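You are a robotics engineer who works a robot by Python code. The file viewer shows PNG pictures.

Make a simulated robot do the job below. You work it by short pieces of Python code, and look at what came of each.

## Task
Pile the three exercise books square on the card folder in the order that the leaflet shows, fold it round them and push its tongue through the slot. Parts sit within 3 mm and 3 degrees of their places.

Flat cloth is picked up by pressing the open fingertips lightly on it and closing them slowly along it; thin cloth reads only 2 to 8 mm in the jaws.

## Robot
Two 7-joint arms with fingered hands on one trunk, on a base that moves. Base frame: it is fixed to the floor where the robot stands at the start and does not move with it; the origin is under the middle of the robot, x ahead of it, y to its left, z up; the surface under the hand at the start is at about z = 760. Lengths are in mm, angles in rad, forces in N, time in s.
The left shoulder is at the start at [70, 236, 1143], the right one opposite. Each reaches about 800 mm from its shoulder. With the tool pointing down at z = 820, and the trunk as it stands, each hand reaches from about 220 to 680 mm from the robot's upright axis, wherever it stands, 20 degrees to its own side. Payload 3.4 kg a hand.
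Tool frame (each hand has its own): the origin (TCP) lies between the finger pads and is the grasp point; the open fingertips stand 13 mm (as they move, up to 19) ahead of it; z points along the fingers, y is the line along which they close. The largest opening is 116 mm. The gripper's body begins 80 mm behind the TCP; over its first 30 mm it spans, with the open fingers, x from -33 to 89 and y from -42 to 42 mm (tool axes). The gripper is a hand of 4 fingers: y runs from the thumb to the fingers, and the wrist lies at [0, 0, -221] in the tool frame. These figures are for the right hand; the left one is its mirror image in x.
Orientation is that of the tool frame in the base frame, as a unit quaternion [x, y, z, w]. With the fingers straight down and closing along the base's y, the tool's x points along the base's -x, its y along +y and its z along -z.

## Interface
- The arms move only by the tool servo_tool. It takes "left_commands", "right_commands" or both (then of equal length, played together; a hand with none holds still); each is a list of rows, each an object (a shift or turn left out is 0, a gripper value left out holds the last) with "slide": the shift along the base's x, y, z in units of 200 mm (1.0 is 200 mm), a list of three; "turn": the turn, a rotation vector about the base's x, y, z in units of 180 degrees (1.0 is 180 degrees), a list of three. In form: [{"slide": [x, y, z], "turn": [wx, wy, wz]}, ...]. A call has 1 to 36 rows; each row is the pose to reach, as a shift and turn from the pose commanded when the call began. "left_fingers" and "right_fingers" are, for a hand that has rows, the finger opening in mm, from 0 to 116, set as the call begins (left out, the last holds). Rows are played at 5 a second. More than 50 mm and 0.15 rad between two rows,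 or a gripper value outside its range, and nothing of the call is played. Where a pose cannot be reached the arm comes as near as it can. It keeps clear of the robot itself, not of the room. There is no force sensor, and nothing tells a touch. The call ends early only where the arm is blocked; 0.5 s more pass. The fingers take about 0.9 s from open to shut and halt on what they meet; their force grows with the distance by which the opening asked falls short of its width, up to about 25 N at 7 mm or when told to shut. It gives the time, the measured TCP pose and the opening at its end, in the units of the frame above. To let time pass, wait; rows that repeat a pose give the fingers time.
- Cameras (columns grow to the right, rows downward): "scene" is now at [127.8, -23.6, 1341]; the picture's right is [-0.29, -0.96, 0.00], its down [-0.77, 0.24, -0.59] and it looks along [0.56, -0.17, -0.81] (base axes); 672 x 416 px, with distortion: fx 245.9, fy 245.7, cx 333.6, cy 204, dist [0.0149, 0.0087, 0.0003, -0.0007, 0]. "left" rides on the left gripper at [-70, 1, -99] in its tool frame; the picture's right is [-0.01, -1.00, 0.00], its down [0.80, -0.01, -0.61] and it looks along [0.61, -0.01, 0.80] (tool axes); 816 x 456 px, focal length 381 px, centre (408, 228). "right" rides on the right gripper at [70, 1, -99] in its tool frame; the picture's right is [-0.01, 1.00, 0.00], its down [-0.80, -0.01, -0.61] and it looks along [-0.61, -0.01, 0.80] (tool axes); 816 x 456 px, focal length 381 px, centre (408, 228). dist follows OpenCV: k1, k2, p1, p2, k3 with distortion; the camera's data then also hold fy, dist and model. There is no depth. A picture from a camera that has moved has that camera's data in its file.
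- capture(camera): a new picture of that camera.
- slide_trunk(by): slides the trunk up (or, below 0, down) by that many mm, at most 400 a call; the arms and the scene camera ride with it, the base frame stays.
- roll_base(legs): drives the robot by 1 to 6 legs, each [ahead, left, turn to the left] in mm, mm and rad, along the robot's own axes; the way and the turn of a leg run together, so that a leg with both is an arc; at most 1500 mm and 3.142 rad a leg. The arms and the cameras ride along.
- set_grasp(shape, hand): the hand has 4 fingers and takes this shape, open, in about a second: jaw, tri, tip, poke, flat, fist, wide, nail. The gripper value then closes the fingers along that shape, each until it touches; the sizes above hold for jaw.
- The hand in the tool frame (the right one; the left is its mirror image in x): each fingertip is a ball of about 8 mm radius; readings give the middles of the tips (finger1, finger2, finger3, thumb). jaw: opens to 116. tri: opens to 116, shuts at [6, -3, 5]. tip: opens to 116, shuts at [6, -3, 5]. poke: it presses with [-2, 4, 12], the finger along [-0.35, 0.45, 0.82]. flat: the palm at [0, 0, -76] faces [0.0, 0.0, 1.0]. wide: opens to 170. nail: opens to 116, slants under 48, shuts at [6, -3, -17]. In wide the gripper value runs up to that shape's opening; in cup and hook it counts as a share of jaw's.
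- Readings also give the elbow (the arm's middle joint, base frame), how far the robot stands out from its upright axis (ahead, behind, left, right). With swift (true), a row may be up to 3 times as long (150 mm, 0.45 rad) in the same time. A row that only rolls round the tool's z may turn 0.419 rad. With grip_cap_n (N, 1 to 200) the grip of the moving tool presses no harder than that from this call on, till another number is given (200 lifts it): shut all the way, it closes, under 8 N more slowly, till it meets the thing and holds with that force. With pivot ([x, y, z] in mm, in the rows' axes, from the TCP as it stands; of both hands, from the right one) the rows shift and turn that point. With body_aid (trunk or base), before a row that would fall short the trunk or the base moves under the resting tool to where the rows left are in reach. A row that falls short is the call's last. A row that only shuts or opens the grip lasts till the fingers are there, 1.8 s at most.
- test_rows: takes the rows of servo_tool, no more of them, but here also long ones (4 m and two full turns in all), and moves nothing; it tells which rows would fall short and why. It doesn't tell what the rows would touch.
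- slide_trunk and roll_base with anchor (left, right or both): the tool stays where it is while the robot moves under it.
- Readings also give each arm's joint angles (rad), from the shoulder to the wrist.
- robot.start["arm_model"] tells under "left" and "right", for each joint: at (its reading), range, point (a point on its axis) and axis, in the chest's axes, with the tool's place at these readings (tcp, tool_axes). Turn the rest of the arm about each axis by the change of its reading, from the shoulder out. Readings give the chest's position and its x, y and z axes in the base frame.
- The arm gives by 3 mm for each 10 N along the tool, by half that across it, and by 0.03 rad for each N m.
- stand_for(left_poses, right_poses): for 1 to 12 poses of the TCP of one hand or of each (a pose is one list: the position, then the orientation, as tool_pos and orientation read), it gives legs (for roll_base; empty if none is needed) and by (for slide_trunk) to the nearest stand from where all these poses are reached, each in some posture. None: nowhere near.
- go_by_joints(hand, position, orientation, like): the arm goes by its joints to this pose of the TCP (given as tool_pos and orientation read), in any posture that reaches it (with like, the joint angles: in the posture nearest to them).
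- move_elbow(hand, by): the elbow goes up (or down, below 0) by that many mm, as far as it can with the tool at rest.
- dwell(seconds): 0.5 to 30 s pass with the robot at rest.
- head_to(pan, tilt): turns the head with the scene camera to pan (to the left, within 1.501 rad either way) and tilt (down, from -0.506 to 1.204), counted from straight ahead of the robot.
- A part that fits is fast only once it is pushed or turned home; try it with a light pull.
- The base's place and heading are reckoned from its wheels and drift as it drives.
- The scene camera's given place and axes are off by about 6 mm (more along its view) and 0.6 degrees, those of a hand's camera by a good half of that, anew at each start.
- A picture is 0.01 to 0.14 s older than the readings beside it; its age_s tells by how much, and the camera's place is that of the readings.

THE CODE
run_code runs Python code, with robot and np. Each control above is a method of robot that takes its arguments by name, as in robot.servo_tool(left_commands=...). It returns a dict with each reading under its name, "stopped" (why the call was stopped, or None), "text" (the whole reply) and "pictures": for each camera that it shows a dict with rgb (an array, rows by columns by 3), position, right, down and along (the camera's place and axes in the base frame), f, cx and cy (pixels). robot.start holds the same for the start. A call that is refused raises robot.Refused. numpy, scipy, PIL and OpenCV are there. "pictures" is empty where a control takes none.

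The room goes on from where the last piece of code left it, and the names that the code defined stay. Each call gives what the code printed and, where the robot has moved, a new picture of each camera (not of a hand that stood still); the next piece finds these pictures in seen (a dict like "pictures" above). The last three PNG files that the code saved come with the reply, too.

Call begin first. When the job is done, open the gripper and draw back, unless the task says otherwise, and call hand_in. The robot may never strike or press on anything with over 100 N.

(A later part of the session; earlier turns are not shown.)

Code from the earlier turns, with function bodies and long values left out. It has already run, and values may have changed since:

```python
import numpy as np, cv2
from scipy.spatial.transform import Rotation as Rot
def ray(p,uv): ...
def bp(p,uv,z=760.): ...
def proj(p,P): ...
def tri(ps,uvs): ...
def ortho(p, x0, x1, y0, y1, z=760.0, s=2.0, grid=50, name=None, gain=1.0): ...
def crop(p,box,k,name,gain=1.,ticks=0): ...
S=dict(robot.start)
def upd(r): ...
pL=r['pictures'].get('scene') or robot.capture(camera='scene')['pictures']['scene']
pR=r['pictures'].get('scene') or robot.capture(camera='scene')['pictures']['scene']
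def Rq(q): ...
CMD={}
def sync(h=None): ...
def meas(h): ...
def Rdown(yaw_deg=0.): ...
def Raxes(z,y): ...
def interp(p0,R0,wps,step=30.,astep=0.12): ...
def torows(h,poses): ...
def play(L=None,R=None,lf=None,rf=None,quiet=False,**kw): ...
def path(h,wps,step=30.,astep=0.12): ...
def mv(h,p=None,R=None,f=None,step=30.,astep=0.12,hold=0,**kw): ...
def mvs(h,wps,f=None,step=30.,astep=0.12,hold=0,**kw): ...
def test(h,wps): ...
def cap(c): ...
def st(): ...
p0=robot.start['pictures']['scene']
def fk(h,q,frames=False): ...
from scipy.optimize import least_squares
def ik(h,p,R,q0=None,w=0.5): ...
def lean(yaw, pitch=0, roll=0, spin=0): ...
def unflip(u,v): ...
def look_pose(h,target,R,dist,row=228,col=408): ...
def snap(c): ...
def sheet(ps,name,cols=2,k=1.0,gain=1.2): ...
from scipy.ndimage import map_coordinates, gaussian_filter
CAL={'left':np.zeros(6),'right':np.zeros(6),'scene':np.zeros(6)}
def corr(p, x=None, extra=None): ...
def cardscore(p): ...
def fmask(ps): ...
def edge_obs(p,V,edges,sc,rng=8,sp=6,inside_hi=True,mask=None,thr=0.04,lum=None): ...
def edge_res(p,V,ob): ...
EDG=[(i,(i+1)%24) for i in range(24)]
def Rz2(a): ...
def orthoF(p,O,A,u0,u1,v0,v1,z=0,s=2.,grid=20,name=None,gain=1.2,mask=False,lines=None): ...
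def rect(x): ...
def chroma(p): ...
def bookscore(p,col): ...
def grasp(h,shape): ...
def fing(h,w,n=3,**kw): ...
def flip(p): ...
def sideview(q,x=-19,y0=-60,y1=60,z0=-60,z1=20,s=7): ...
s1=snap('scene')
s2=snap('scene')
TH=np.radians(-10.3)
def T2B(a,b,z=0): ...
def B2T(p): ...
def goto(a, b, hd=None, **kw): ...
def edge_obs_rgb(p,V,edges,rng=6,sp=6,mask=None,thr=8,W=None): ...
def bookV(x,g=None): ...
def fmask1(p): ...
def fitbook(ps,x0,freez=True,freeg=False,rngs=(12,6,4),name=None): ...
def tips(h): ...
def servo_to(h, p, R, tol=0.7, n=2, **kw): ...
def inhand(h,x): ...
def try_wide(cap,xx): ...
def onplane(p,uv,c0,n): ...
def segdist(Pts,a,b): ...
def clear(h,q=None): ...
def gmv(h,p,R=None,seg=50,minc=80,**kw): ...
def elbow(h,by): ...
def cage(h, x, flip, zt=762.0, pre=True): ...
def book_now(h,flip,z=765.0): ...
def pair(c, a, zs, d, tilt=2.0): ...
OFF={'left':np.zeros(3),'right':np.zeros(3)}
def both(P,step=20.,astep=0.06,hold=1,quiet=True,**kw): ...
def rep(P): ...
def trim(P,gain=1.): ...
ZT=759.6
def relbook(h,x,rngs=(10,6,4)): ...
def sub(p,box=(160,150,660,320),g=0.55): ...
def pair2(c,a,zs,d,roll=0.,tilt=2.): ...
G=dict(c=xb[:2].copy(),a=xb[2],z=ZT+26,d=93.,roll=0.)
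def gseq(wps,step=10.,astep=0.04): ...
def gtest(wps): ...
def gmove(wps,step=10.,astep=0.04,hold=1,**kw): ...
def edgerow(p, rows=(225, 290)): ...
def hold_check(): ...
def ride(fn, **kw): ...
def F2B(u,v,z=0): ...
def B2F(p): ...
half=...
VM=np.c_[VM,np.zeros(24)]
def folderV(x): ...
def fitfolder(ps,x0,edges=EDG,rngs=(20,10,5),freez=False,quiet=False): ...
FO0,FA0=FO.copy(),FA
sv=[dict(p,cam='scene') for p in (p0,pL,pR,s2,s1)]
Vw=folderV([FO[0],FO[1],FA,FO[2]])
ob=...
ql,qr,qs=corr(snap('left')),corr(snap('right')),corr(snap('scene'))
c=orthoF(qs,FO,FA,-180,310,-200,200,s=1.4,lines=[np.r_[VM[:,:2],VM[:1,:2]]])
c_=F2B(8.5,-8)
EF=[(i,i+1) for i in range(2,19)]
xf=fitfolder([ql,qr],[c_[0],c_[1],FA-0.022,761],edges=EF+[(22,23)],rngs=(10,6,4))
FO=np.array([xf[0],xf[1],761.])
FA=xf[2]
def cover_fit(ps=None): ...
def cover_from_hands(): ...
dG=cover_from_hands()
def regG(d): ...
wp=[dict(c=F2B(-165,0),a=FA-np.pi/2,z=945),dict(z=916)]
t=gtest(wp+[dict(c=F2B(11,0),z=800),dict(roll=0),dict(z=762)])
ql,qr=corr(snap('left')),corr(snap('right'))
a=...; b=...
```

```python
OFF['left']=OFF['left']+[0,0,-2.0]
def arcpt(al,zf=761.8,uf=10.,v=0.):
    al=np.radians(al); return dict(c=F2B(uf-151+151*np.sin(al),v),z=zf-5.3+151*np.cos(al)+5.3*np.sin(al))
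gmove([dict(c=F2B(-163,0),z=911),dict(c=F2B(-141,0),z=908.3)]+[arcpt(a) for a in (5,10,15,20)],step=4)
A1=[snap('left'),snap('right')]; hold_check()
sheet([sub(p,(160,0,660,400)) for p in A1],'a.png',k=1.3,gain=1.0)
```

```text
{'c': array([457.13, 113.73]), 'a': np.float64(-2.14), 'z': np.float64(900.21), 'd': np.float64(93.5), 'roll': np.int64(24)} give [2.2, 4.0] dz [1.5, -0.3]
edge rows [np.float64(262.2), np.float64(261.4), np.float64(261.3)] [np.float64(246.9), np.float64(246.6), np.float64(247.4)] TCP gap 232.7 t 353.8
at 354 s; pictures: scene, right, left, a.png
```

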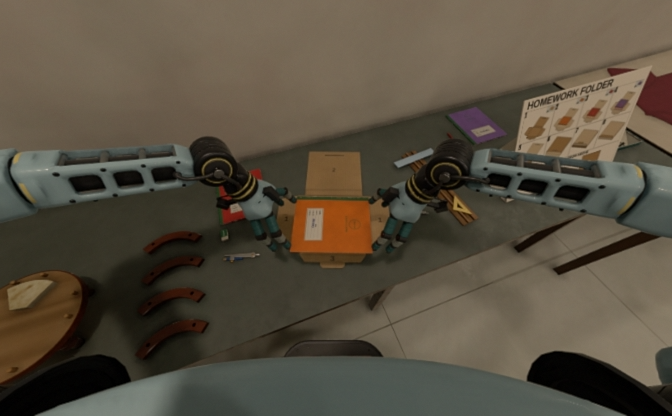

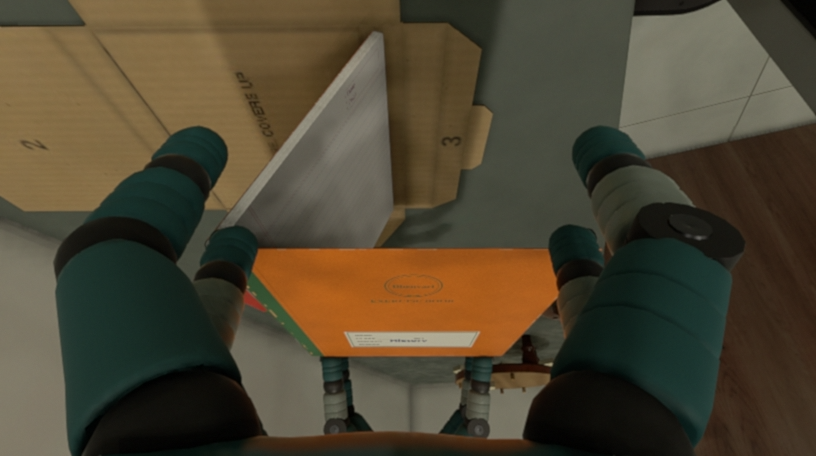

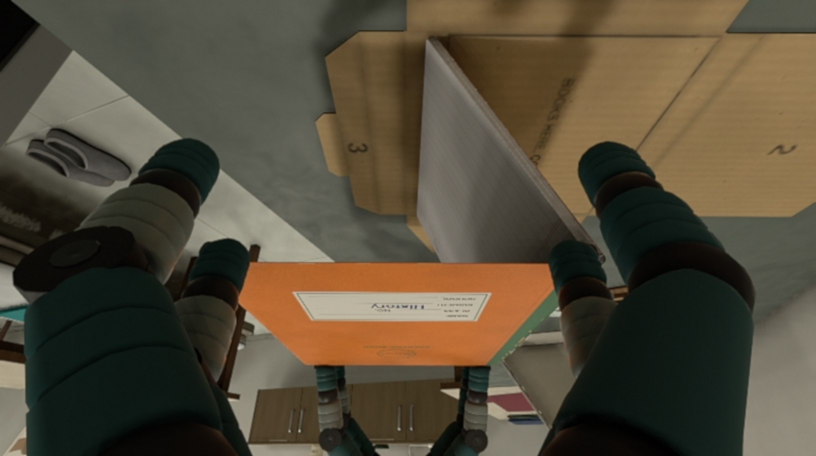

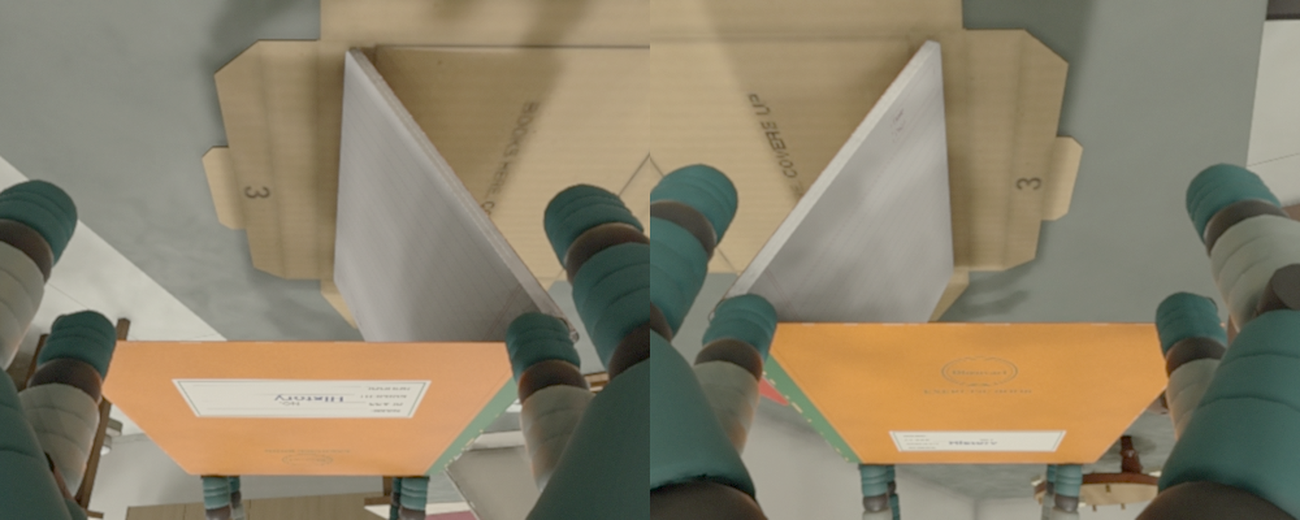

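```python
gmove([arcpt(a) for a in (25,30,36,42,50,58,66,72)],step=6)
gmove([dict(roll=0,d=93.2)],astep=0.025); hold_check()
gmove([arcpt(78),arcpt(84)],step=5)
def fit6(q,Vfun,x0,obsfun,rngs):
    # full 6-dof fit in one picture; returns rotation, translation correction applied on the model
    y=np.zeros(6); V_=Vfun(x0); c=V_.mean(0)
    T=lambda y:Rot.from_rotvec(y[3:]).apply(V_-c)+c+y[:3]
    for rng in rngs:
        ob=obsfun(q,T(y),rng)
        y=least_squares(lambda y:np.r_[edge_res(q,T(y),ob),y[3:5]/0.02*0.3,y[2]*0.03],y,loss='cauchy',f_scale=0.5,x_scale=[1,1,1,.01,.01,.01]).x
    return T(y),np.median(np.abs(edge_res(q,T(y),ob))),len(ob)
ql,qr,qs=corr(snap('left')),corr(snap('right')),corr(snap('scene'))
for q in (ql,qr):
    xf_=fitfolder([q],[FO[0],FO[1],FA,761],rngs=(10,6,4))
    xb_,_=fitbook([q],[*G['c'],G['a'],G['z']+5],rngs=(14,8,4))
    print('  book in folder',(Rz2(xf_[2]).T@(np.r_[xb_[:2]-xf_[:2],xb_[3]-761])).round(1),np.degrees(xb_[2]-xf_[2]).round(2))
```

```text
{'c': array([534.65,  64.25]), 'a': np.float64(-2.14), 'z': np.float64(808.2), 'd': np.float64(93.5), 'roll': np.int64(24)} give [2.6, 3.2] dz [1.3, 0.1]
{'c': array([534.65,  64.25]), 'a': np.float64(-2.14), 'z': np.float64(808.2), 'd': np.float64(93.2), 'roll': np.int64(0)} give [0.8, 2.3] dz [1.2, -0.4]
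edge rows [np.float64(247.9), np.float64(225.7), np.float64(229.4)] [np.float64(287.0), np.float64(280.0), np.float64(233.0)] TCP gap 226.1 t 363.5
{'c': array([540.18,  60.72]), 'a': np.float64(-2.14), 'z': np.float64(777.55), 'd': np.float64(93.2), 'roll': np.int64(0)} give [1.7, 2.6] dz [-0.3, 0.6]
code18:56: RuntimeWarning: invalid value encountered in divide
  t=b-a;t/=np.linalg.norm(t,axis=1,keepdims=True)
folder [531.271  69.191] -33.86 761.0 [0.68] [85]
book [541.995  68.131] -123.02 782.7  [1.08] [134]
  book in folder [ 9.5  5.1 21.7] -89.15
folder [532.373  66.213] -32.46 761.0 [0.24] [89]
book [540.422  62.18 ] -126.23 776.77  [1.19] [137]
  book in folder [ 9.   0.9 15.8] -93.77
at 366 s; pictures: scene, right, left
```

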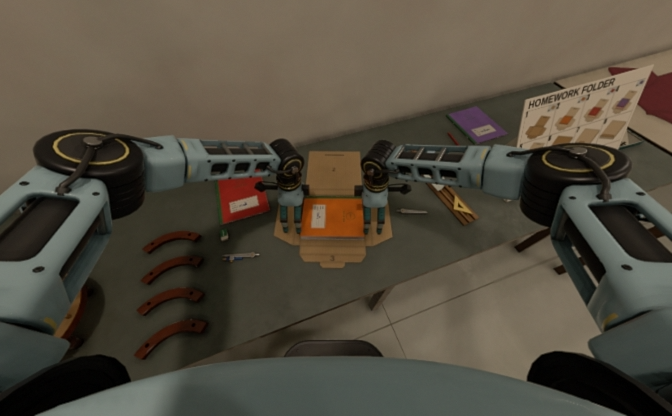

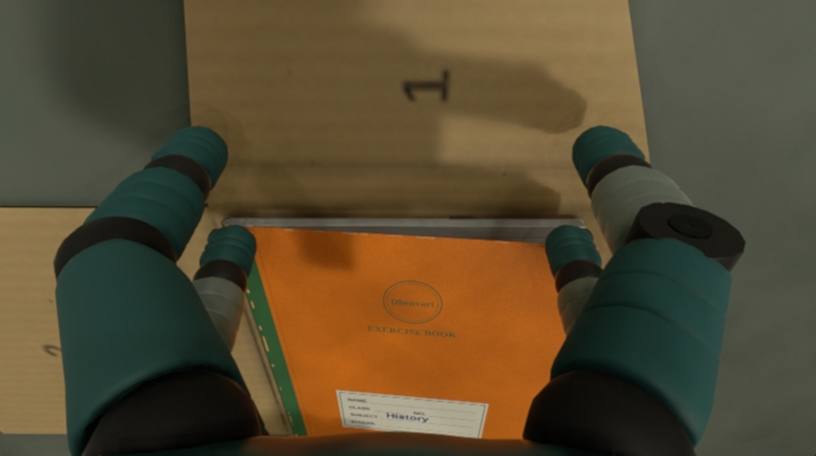

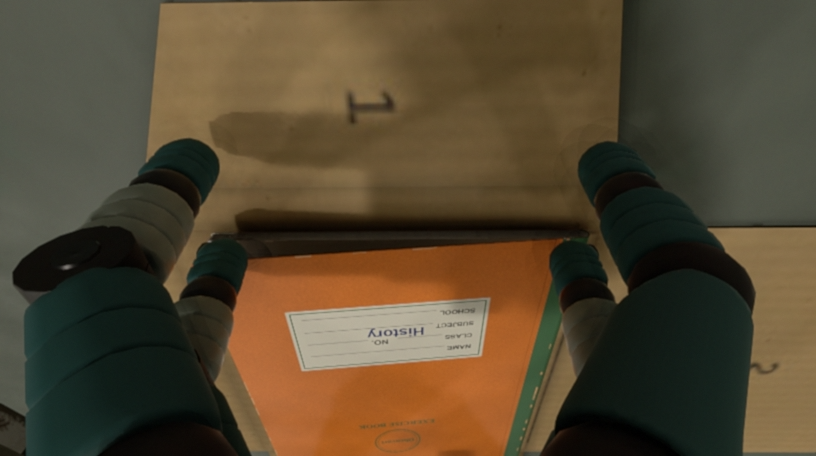

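```python
gmove([dict(d=102,z=G['z']-2)],step=2.5)
gmove([dict(d=112,z=G['z']+15),dict(z=900,d=135,roll=0)],step=20,hold=2)
def book_in_folder(ps,zb,xb0=None,show=True):
    out=[]
    for q in ps:
        xf_=fitfolder([q],[FO[0],FO[1],FA,761],rngs=(12,6,4),freez=True)
        c_=np.array([xf_[0],xf_[1],0])+Rz2(xf_[2])@[11,0,0]
        x0=[c_[0],c_[1],xf_[2]-np.pi/2,xf_[3]+zb] if xb0 is None else [*xb0[:3],xf_[3]+zb]
        xb_,_=fitbook([q],x0,rngs=(16,8,4),freez=False)
        r_=np.r_[(Rz2(xf_[2]).T@np.r_[xb_[:2]-xf_[:2],0])[:2],np.degrees(xb_[2]-xf_[2])+90]; out.append((r_,xf_,xb_))
        print('  book in folder u,v,deg',r_.round(2))
    return out
ql,qr=corr(snap('left')),corr(snap('right'))
o=book_in_folder([ql,qr],5.5)
ims=[{'rgb':orthoF(q,np.array([k[1][0],k[1][1],k[1][3]]),k[1][2],-110,130,-125,125,s=3.2,grid=0,z=0)} for q,k in zip((ql,qr),o)]
sheet(ims,'a.png',gain=1.2)
```

```text
{'c': array([540.18,  60.72]), 'a': np.float64(-2.14), 'z': np.float64(775.55), 'd': np.int64(102), 'roll': np.int64(0)} give [-0.2, 0.6] dz [1.0, 0.8]
{'c': array([540.18,  60.72]), 'a': np.float64(-2.14), 'z': np.int64(900), 'd': np.int64(135), 'roll': np.int64(0)} give [-1.7, 0.2] dz [1.4, -1.1]
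folder [531.898  65.839] -32.79 759.87 [0.17] [244]
book [537.197  63.903] -122.62 765.37  [0.24] [159]
  book in folder u,v,deg [5.5  1.24 0.17]
folder [533.078  65.915] -32.81 761.62 [0.13] [200]
book [538.765  64.368] -122.51 767.12  [0.3] [146]
  book in folder u,v,deg [5.62 1.78 0.3 ]
at 369 s; pictures: scene, right, left, a.png
```

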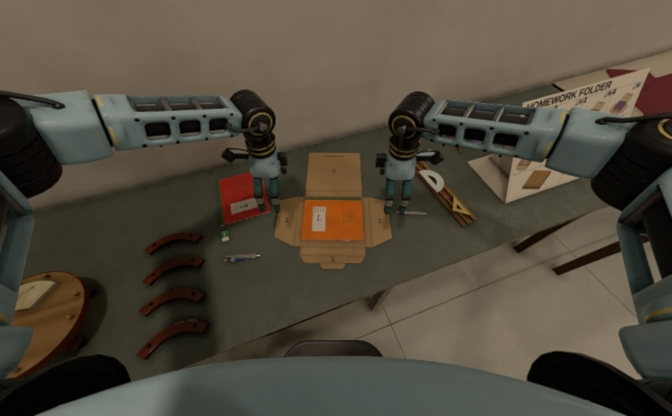

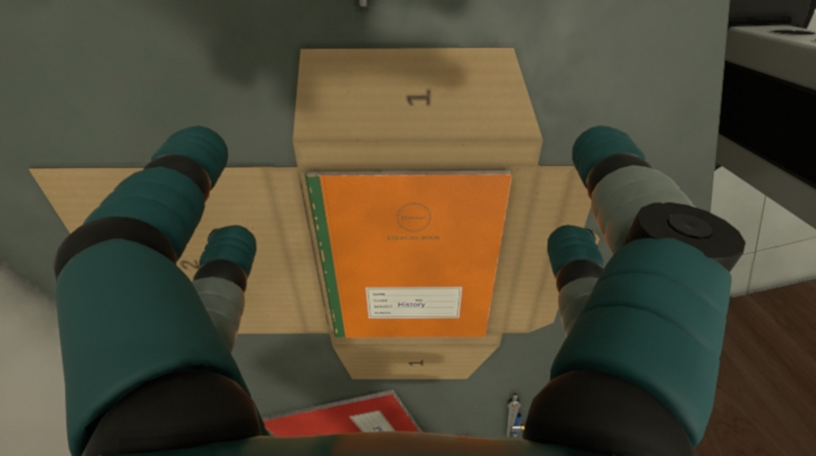

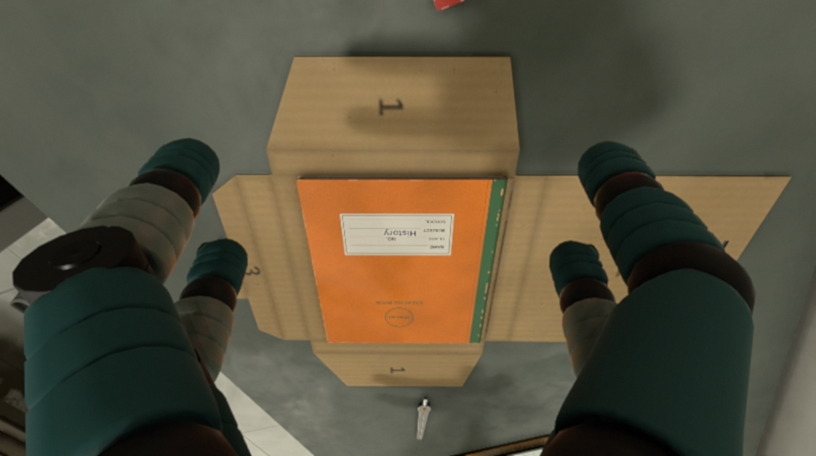

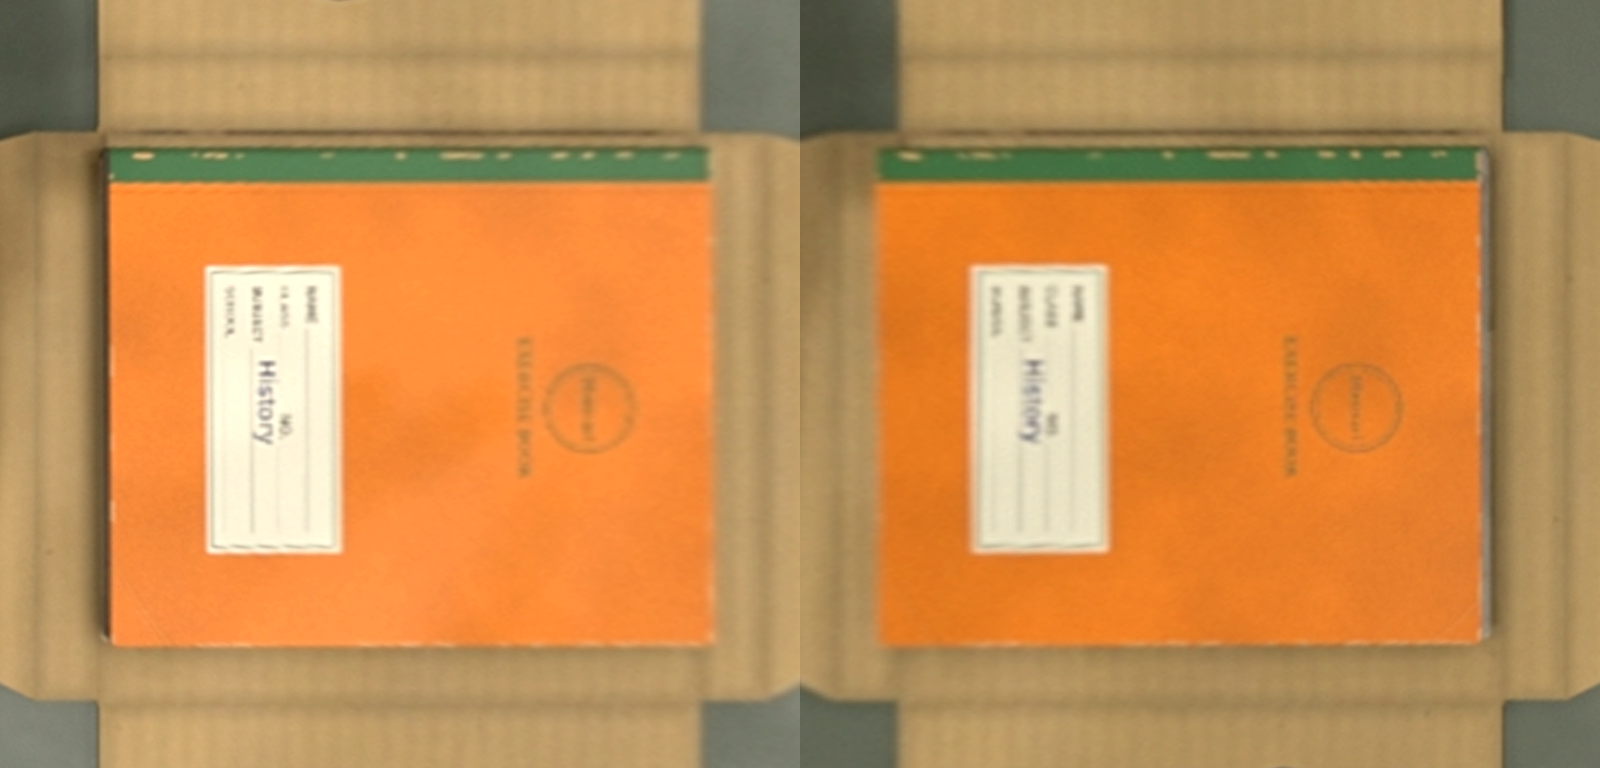

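```python
def setF(o):
    global FO,FA
    xf=np.mean([k[1] for k in o],0); FO=np.array([xf[0],xf[1],761.]); FA=xf[2]; return np.mean([k[0] for k in o],0)
cur=setF(o); print(FO,np.degrees(FA),cur)
def RF(yaw=0,pitch=0,roll=0,spin=0): return lean(np.degrees(FA)+yaw,pitch,roll,spin)
grasp('right','wide')
sync()
mv('left',F2B(5,150,60),RF(90),f=80,step=30)
mv('right',F2B(cur[0],cur[1],70),RF(90+cur[2]),f=160,step=30,grip_cap_n=200)
mv('left',F2B(5,150,18),None,step=15)
mv('left',F2B(5,150,11.2),None,step=3,hold=1); print(tips('left')[:,2],S['left_fingertips'])
mv('right',F2B(cur[0],cur[1],18),None,step=15,hold=1)
q=corr(snap('right')); c_=F2B(cur[0],cur[1]); x2,_=fitbook([q],[c_[0],c_[1],FA-np.pi/2,766.5]); print(inhand('right',x2))
```

```text
[532.488  65.877 761.   ] -32.79715814423008 [5.561 1.512 0.235]
wide 165.8 [[19.4, 92.5, -11.8], [-18.1, 93.6, -13.1], [-19.7, -91.7, -12.3], [19.5, -91.0, -11.4]] [458.8, -67.2, 912.4]
left at [617.  189.1 820.8] err [-0.9 -0.2 -0.2] rot err [ 0.3 -0.2  0. ] w 79.8 t 371.6
right at [538.   65.2 832.5] err [0.  1.1 1.5] rot err [ 0.2 -0.1 -0.2] w 162.4 t 374.1
left at [618.1 190.6 779.9] err [0.2 1.3 0.9] rot err [ 0.3 -0.2  0. ] w 79.8 t 375.3
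left at [617.5 190.2 775. ] err [-0.4  0.9  2.8] rot err [ 0.2 -0.1  0. ] w 79.7 t 376.2
[770.274 769.908 769.722 769.994] [[-18.2, 47.2, 4.8], [18.8, 47.6, 5.0], [19.1, -47.6, 5.2], [-19.2, -48.1, 5.1]]
right at [536.3  64.9 779.2] err [-1.7  0.8  0.2] rot err [ 0.2 -0.1 -0.2] w 162.4 t 377.6
book [539.202  64.861] -122.65 767.29  [0.12] [260]
[-1.485 -2.459 11.92 ]
at 378 s; pictures: scene, right, left
```

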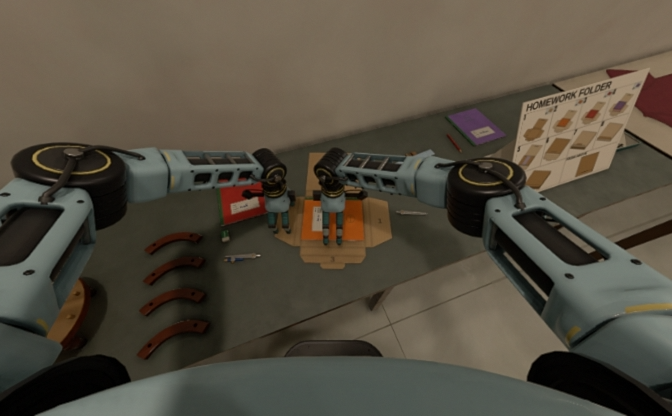

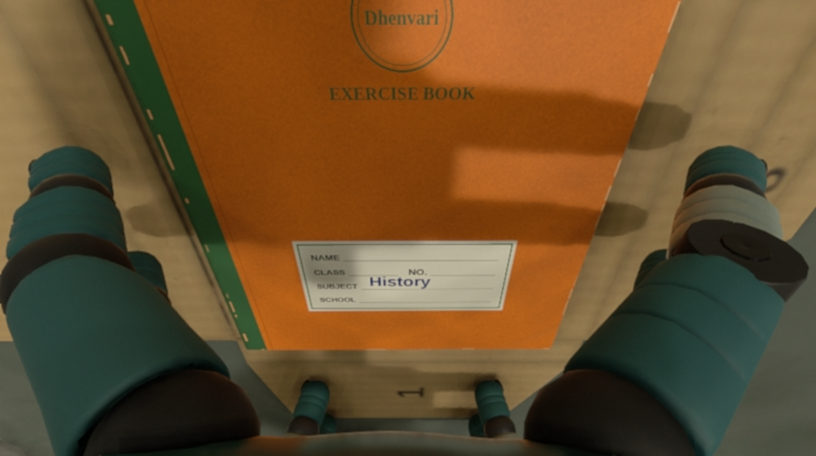

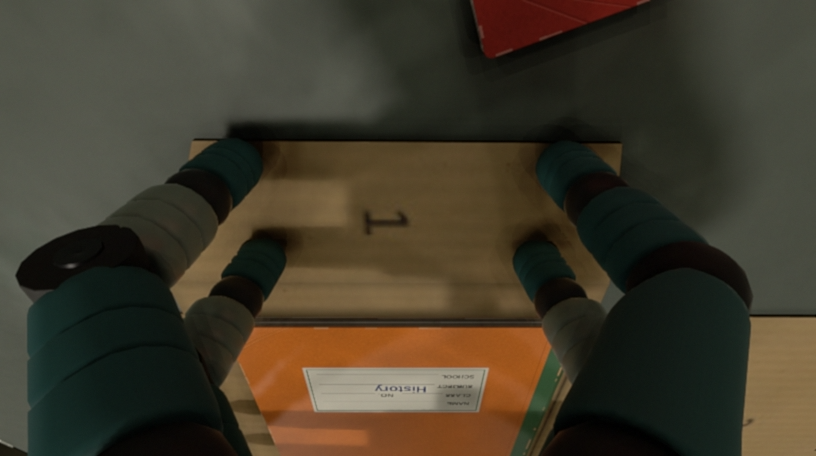

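```python
import io,contextlib
def quiet(fn,*a,**k):
    with contextlib.redirect_stdout(io.StringIO()): return fn(*a,**k)
mon0=corr(snap('left'))
def monitor(h,ref,x0):
    q=dict(ref); q['rgb']=snap(h)['rgb']
    x,_=quiet(fitbook,[q],x0,rngs=(12,6,4),freez=False); return x
c_=F2B(cur[0],cur[1]); m0,_=fitbook([mon0],[c_[0],c_[1],FA-np.pi/2,766.5],rngs=(12,6,4))
def now_uv(h='left'):
    x=monitor(h,mon0,m0); return cur+np.r_[(Rz2(FA).T@np.r_[x[:2]-m0[:2],0])[:2],np.degrees(x[2]-m0[2])]
d=meas('right')[1].apply(inhand('right',x2)); d[2]=0
mv('right',CMD['right'][0]+d*0.7+[0,0,-15.3],None,step=5,hold=1)
fing('right',153,n=2,grip_cap_n=2); fing('right',0,n=5); print(now_uv())
TGT=np.array([11.3,0.1,0])
for i in range(3):
    e=TGT-now_uv(); print('to go',e)
    if np.abs(e[:2]).max()<0.4 and abs(e[2])<0.25: break
    mv('right',CMD['right'][0]+Rz2(FA)@np.r_[e[:2],0],Rot.from_euler('z',e[2],degrees=True)*CMD['right'][1],step=2,hold=1,quiet=True)
print(now_uv())
fing('right',160,n=3); print(now_uv())
```

```text
book [538.176  63.5  ] -122.61 767.18  [0.12] [157]
right at [538.   64.9 765.1] err [-2.   0.8  1.4] rot err [ 0.1 -0.2 -0.2] w 162.4 t 379.2
153 -> 156.0 [[19.0, 83.9, -7.6], [-19.5, 85.0, -7.4], [-18.8, -84.9, -7.2], [19.4, -85.1, -7.3]] [538.0, 64.8, 765.2]
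0 -> 146.9 [[18.2, 81.3, -5.3], [-19.3, 81.3, -5.2], [-19.0, -80.6, -5.3], [18.9, -83.0, -5.0]] [538.1, 64.8, 765.5]
[5.417 1.538 0.248]
to go [ 5.879 -1.434 -0.255]
to go [ 0.401  0.416 -0.318]
to go [-0.346  0.042 -0.256]
[11.519  0.59   0.041]
160 -> 160.7 [[18.7, 89.5, -9.1], [-18.8, 89.4, -8.8], [-18.3, -89.1, -8.2], [19.0, -88.5, -9.0]] [543.0, 59.3, 766.0]
[11.309 -0.424 -0.018]
at 386 s; pictures: scene, right
```

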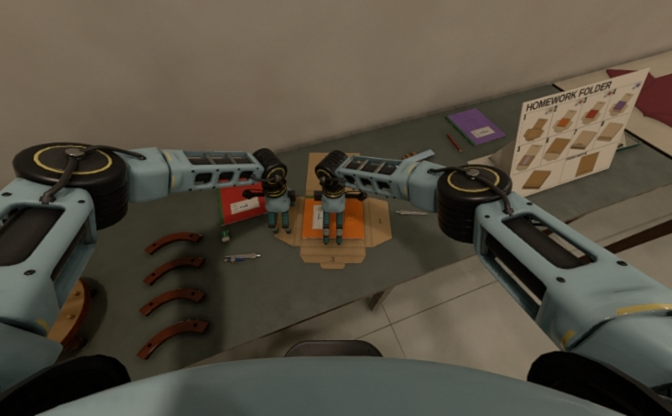

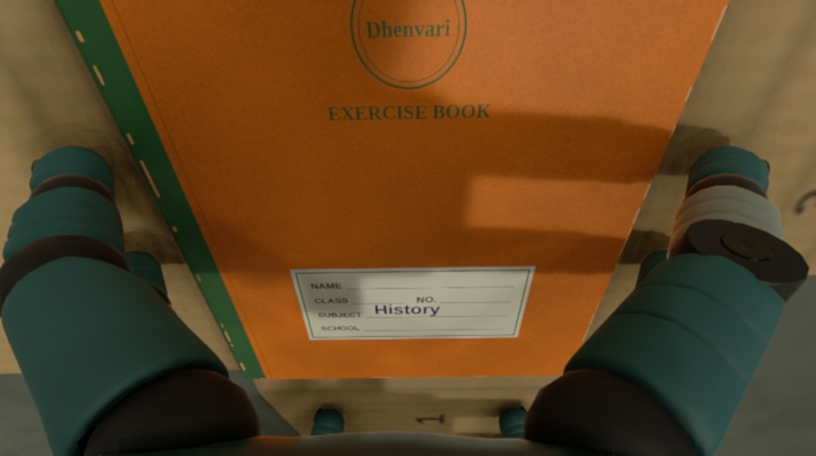

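```python
def survey(zb,xb0=None,img=True,ud=0):
    play(L=path('left',[(CMD['left'][0]+[0,0,25],None,12),(F2B(10+ud,135,150),RF(90,8))],35,0.12),R=path('right',[(CMD['right'][0]+[0,0,25],None,12),(F2B(10+ud,-135,150),RF(90,-8))],35,0.12),quiet=True)
    upd(robot.dwell(seconds=0.5))
    ql,qr=corr(snap('left')),corr(snap('right'))
    o=book_in_folder([ql,qr],zb,xb0)
    if img:
        box=[[(-64.2,92.25),(86.8,92.25),(86.8,-92.25),(-64.2,-92.25),(-64.2,92.25)]]
        sheet([{'rgb':orthoF(q,np.array([k[1][0],k[1][1],k[1][3]]),k[1][2],-110,130,-125,125,s=3.2,grid=0,z=0,lines=box)} for q,k in zip((ql,qr),o)],'a.png',gain=1.2)
    return o
o=survey(5.5); cur=setF(o); print(FO,np.degrees(FA),cur)
```

```text
folder [531.883  64.797] -32.69 760.52 [0.23] [221]
book [541.651  58.66 ] -122.69 766.02  [0.16] [171]
  book in folder u,v,deg [11.54  0.11 -0.  ]
folder [534.817  67.278] -32.76 761.05 [0.07] [235]
book [544.726  61.246] -122.74 766.55  [0.28] [158]
  book in folder u,v,deg [11.6   0.29  0.02]
[533.35   66.038 761.   ] -32.721400572033026 [11.566  0.199  0.007]
at 389 s; pictures: scene, right, left, a.png
```

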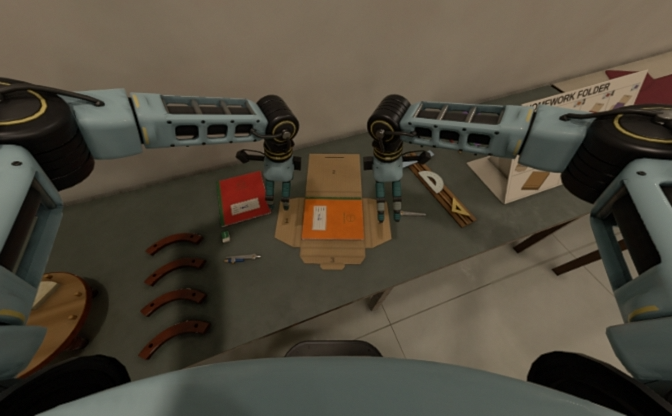

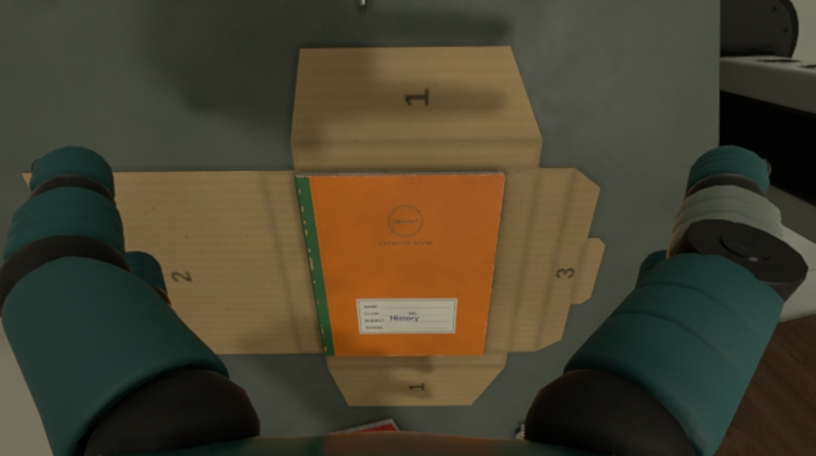

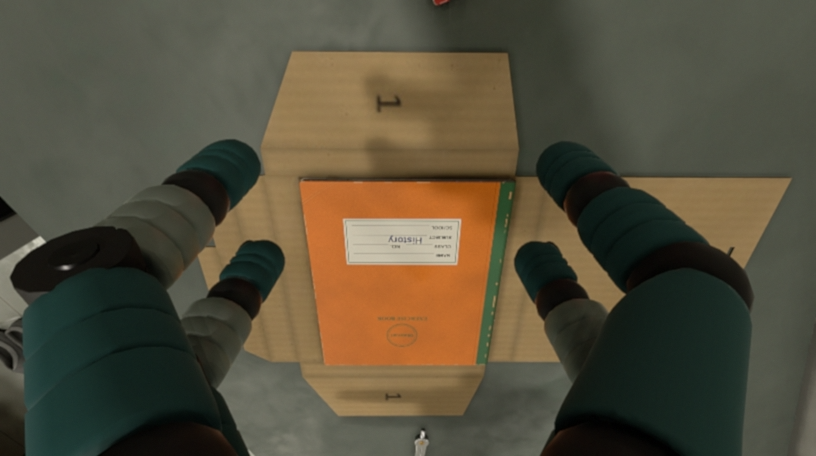

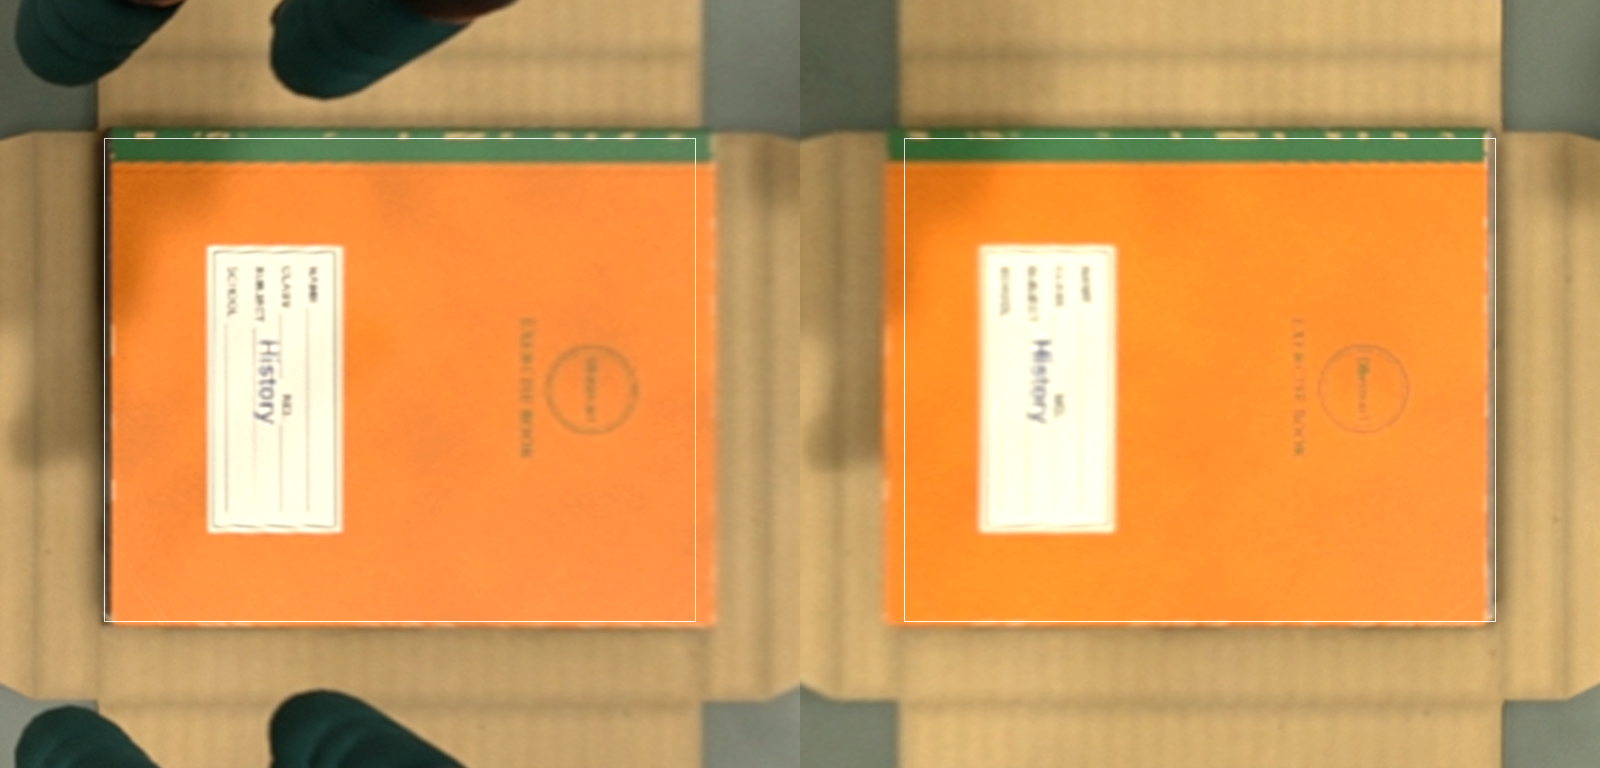

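```python
def rebase():
    # table frame carried over from the first survey through the folder's present pose
    global TH,TO
    TH=np.radians(-10.3)+(FA-FA0); TO=np.r_[FO[:2],0]-Rz2(FA-FA0)@np.r_[FO0[:2],0]
TO=np.zeros(3)
def T2B(a,b,z=0): return Rz2(TH)@np.array([a,b,z],float)+TO
def B2T(p): return Rz2(TH).T@(np.array(p,float)-TO)
rebase(); print(np.degrees(TH),TO)
play(L=path('left',[(F2B(-30,200,220),RF(0))],40,0.13),R=path('right',[(F2B(-30,-160,220),RF(90))],40,0.13),quiet=True)
grasp('left','wide')
goto(215,450)
THd=np.degrees(TH)
mv('left',T2B(690,430,960),lean(THd,15),step=35,hold=1,f=162,grip_cap_n=200)
q=corr(snap('left')); c_=T2B(698,418); xr,_=fitbook([q],[c_[0],c_[1],TH-0.017,765.5],freez=False,rngs=(20,10,4)); print(B2T([*xr[:2],0]))
orthoF(q,T2B(0,0,762),TH,480,860,200,700,s=2.5,name='a.png',gain=1.4);
```

```text
-11.579163697644544 [2.194 1.916 0.   ]
wide 169.6 [[-19.2, 93.4, -12.1], [19.0, 92.1, -11.8], [19.5, -92.8, -11.9], [-18.9, -93.6, -13.4]] [616.9, 251.1, 982.1]
base [297.7, 397.4, -0.204] [210.11 446.75   0.  ] None []
left at [763.5 282.4 960.4] err [-1.  -2.3  0.4] rot err [ 0.1 -0.   0.1] w 163.8 t 399.4
book [771.078 273.377] -12.37 765.5  [0.46] [147]
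[698.749 420.268   0.   ]
at 399 s; pictures: scene, right, left, a.png
```

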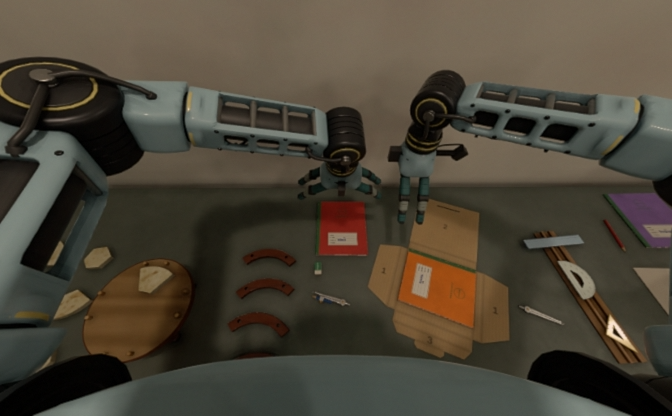

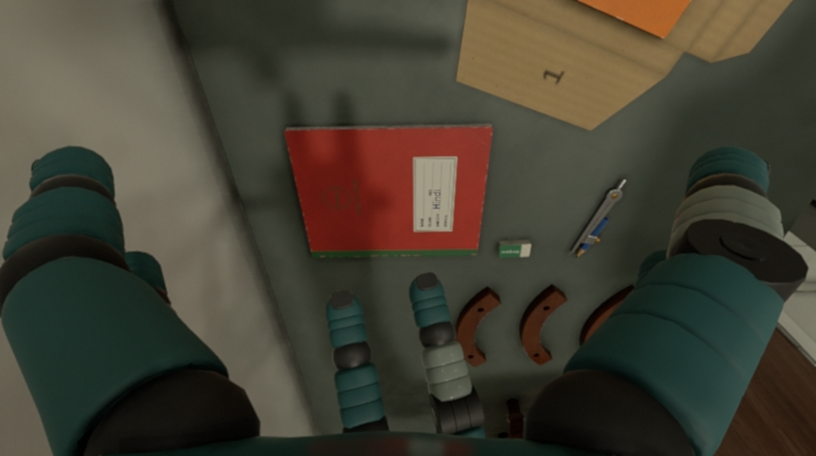

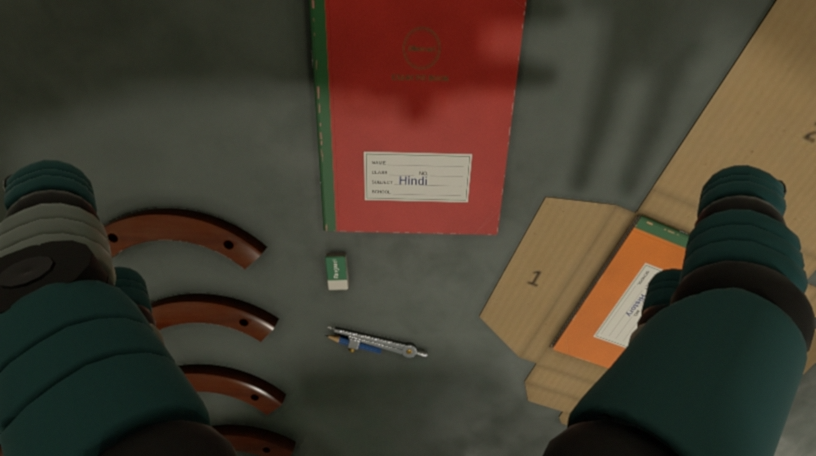

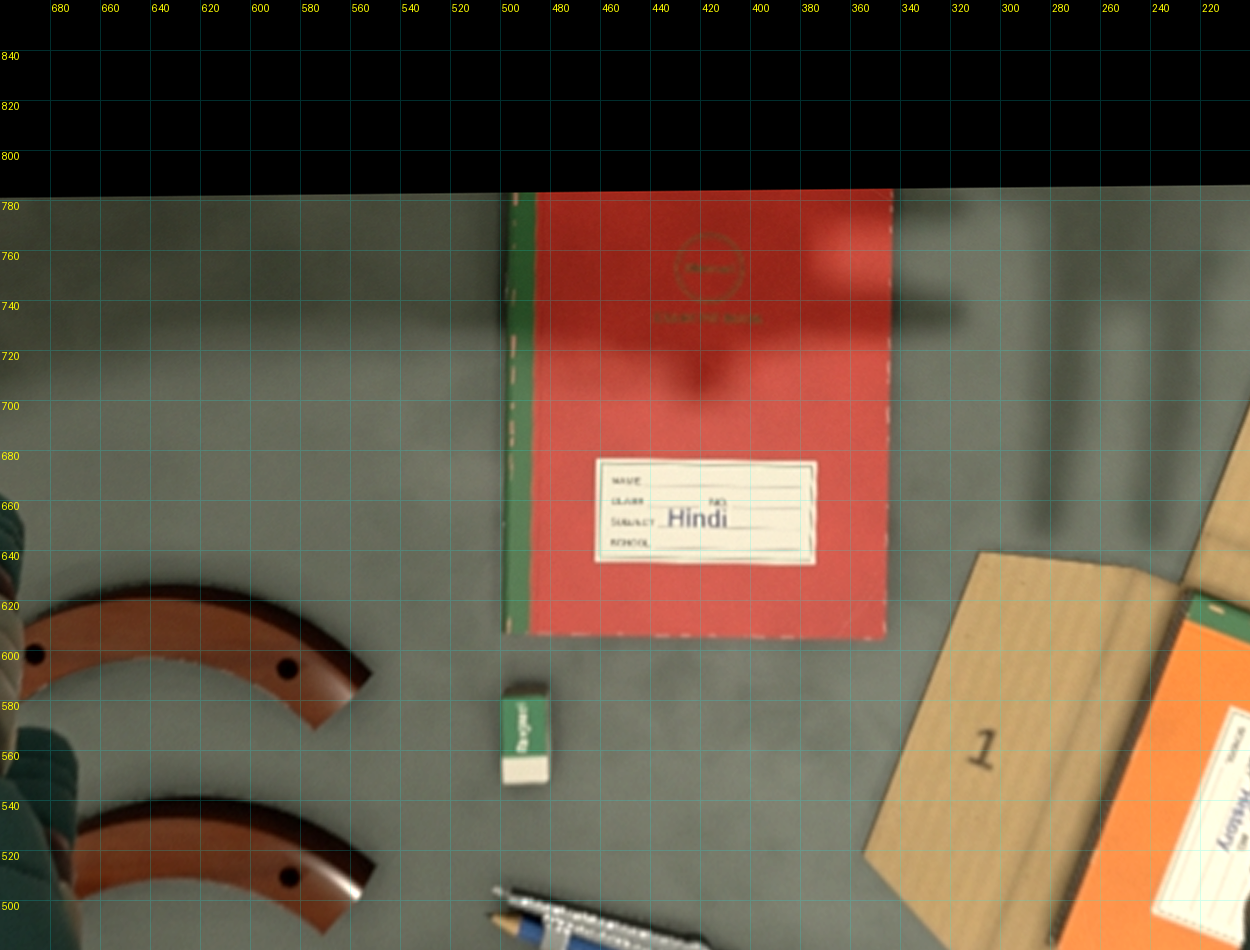

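```python
mv('right',T2B(640,170,960),lean(THd+90),step=35)
grasp('right','jaw')
res=cage('left',xr,0,zt=762.)
if res is not None:
    zc=CMD['left'][0][2]-0.3
    gmv('left',T2B(706,428,zc),lean(THd-1),step=4)
    gmv('left',T2B(706,428,zc),lean(THd-92),step=8,astep=0.07)
    x=book_now('left',0)
    gmv('left',T2B(715,450,zc),None,step=6)
    x=book_now('left',0)
```

```text
right at [663.9  38.2 960.4] err [ 0.6 -1.8  0.4] rot err [ 0.2 -0.   0.1] w 160.8 t 400.8
jaw 115.4 [[19.0, 67.1, 4.1], [-18.9, 66.8, 4.3], [-18.7, -66.6, 3.5], [19.1, -66.1, 3.2]] [663.5, 37.9, 960.8]
left [770.2 273.4 811. ] [697.884 420.114 811.   ] clear [1016, 789, 789] elbow [670.2, 533.2, 1158.5]
book [767.52  273.304] -12.42 764.73  [0.24] [226]
left [767.2 272.1 778.6] [695.206 418.238 778.6  ] clear [1004, 788, 788] elbow [660.7, 525.1, 1142.8]
book [767.057 272.751] -12.51 764.71  [0.11] [267]
[ 0.357  0.57  13.885]
left at [766.2 273.1 761. ] err [-0.9  0.3 -1. ] [ 0.06 -0.47  0.34] w 163.8
153 -> 154.3 [[-18.6, 83.4, -5.8], [19.3, 84.0, -6.0], [19.1, -83.6, -6.2], [-19.0, -85.2, -6.2]] [766.3, 273.2, 761.1]
0 -> 146.9 [[-19.4, 81.9, -6.0], [19.0, 82.0, -5.7], [19.7, -81.6, -5.1], [-19.6, -80.6, -4.5]] [766.2, 272.8, 761.5]
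left [778.4 276.2 762.9] [705.355 424.503 762.9  ] clear [995, 799, 799] elbow [652.8, 517.7, 1128.6]
left [778.2 278.5 761.1] [704.697 426.716 761.1  ] clear [996, 801, 801] elbow [655.6, 518.1, 1134.0]
book [777.918 279.263] -97.61 764.82  [0.1] [289]
book [777.93  279.334] -97.6 764.76  [0.09] [287]
in hand [ 0.727 -0.443 -3.67 ] yaw diff 5.47 T [704.265 427.479   0.   ] 147.2
left [790.2 297.3 761.7] [712.679 447.542 761.7  ] clear [1012, 825, 825] elbow [660.4, 533.7, 1132.3]
book [789.434 296.677] -99.53 765.37  [0.15] [288]
book [789.42  296.603] -99.53 765.43  [0.13] [287]
in hand [-0.888 -0.595 -3.722] yaw diff 4.12 T [712.055 446.703   0.   ] 147.2
at 421 s; pictures: scene, right, left
```

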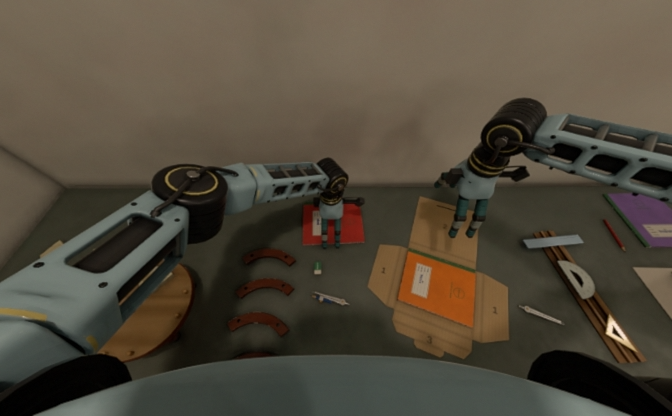

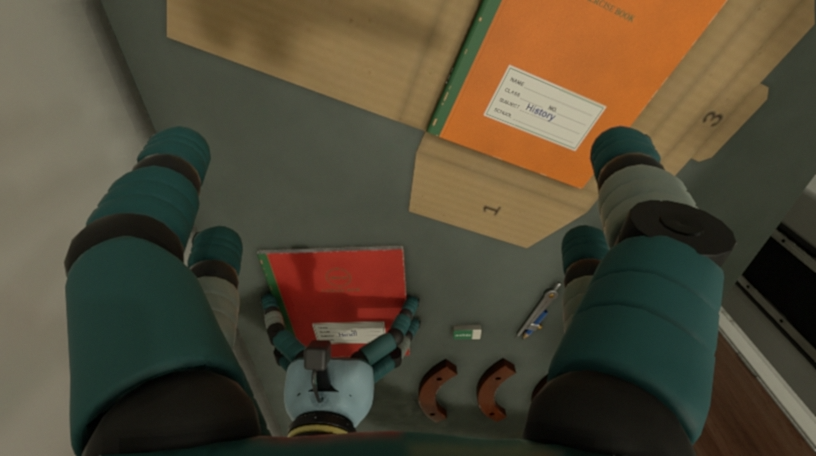

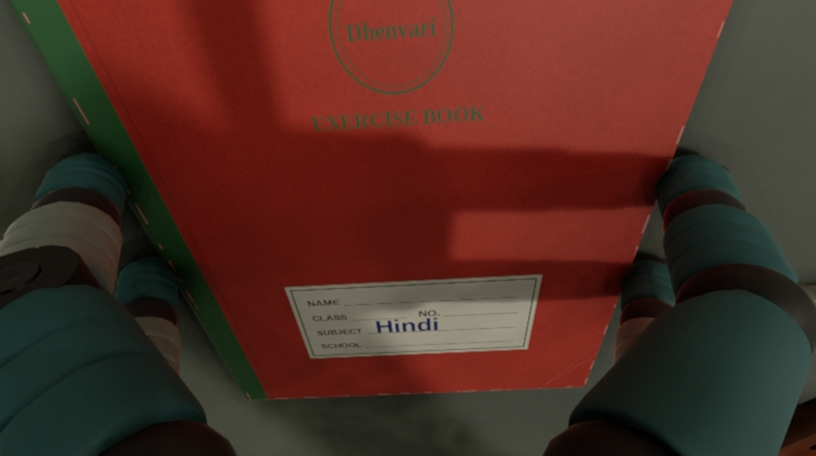

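```python
fing('left',162,n=3)
gmv('left',T2B(700,470,870),None,step=20)
grasp('left','jaw')
mvs('left',[(T2B(690,560,870),lean(THd)),(T2B(705,570,860),lean(THd+90))],step=30,astep=0.14,f=106,grip_cap_n=200)
def pre_pick(x):
    OFF['left']=np.zeros(3);OFF['right']=np.zeros(3)
    P_=pair(x[:2],x[2],ZT+70,112); both(P_,step=25,astep=0.12,lf=106,rf=106,grip_cap_n=200,hold=3); e1={h:P_[h][0]-meas(h)[0] for h in P_}
    ql,qr=corr(snap('left')),corr(snap('right'))
    xs=[fitbook([q],x,rngs=(16,8,4),freez=False)[0] for q in (ql,qr)]; x=np.mean(xs,0)
    P_=pair(x[:2],x[2],ZT+30,109); both(P_,step=15); e2={h:P_[h][0]-meas(h)[0] for h in P_}
    P_=pair(x[:2],x[2],ZT+12,107); both(P_,step=10); e3={h:P_[h][0]-meas(h)[0] for h in P_}
    for h in P_: OFF[h]=(e1[h]*0.5+e2[h]+e3[h])/2.5
    print('OFF',OFF)
    G.update(c=x[:2].copy(),a=x[2],z=ZT+12,d=107.,roll=0.)
    gmove([dict(z=ZT+4,d=106)],step=5)
    for h in('left','right'): relbook(h,x)
    return x
xb=pre_pick(x)
```

```text
162 -> 165.2 [[-19.7, 89.3, -9.9], [18.8, 88.5, -10.2], [18.8, -89.9, -10.1], [-18.2, -89.6, -9.4]] [792.1, 299.6, 761.3]
left [783.1 319.5 870.2] [701.268 467.865 870.2  ] clear [1078, 844, 840] elbow [690.5, 594.6, 1202.3]
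jaw 115.9 [[-19.3, 67.0, 4.0], [18.6, 66.7, 5.2], [18.6, -68.1, 4.3], [-18.1, -66.6, 3.8]] [782.8, 319.5, 870.2]
left at [805.9 416.7 860.5] err [-1.4 -2.1  0.5] rot err [0.1 0.1 0.1] w 106.6 t 431.2
book [791.189 295.4  ] -99.48 765.43  [0.23] [197]
book [792.08  295.478] -99.94 765.43  [0.58] [184]
OFF {'left': array([ 1.914,  0.211, -0.82 ]), 'right': array([-1.971,  1.092,  0.24 ])}
{'c': array([791.63, 295.44]), 'a': np.float64(-1.74), 'z': np.float64(763.6), 'd': np.int64(106), 'roll': np.float64(0.0)} give [-1.6, -1.3] dz [0.9, 0.9]
left book [791.5 294.8] -99.5 764.5 res 0.12 | tips rel book top [[-105.5, -59.6, 7.0], [-105.2, 62.2, 7.1]] tool x [np.float64(19.3), np.float64(19.2)]
right book [792.7 297.9] -99.5 765.8 res 0.09 | tips rel book top [[105.9, -63.5, 7.0], [106.6, 58.8, 7.3]] tool x [np.float64(-19.5), np.float64(-19.1)]
at 437 s; pictures: scene, right, left
```

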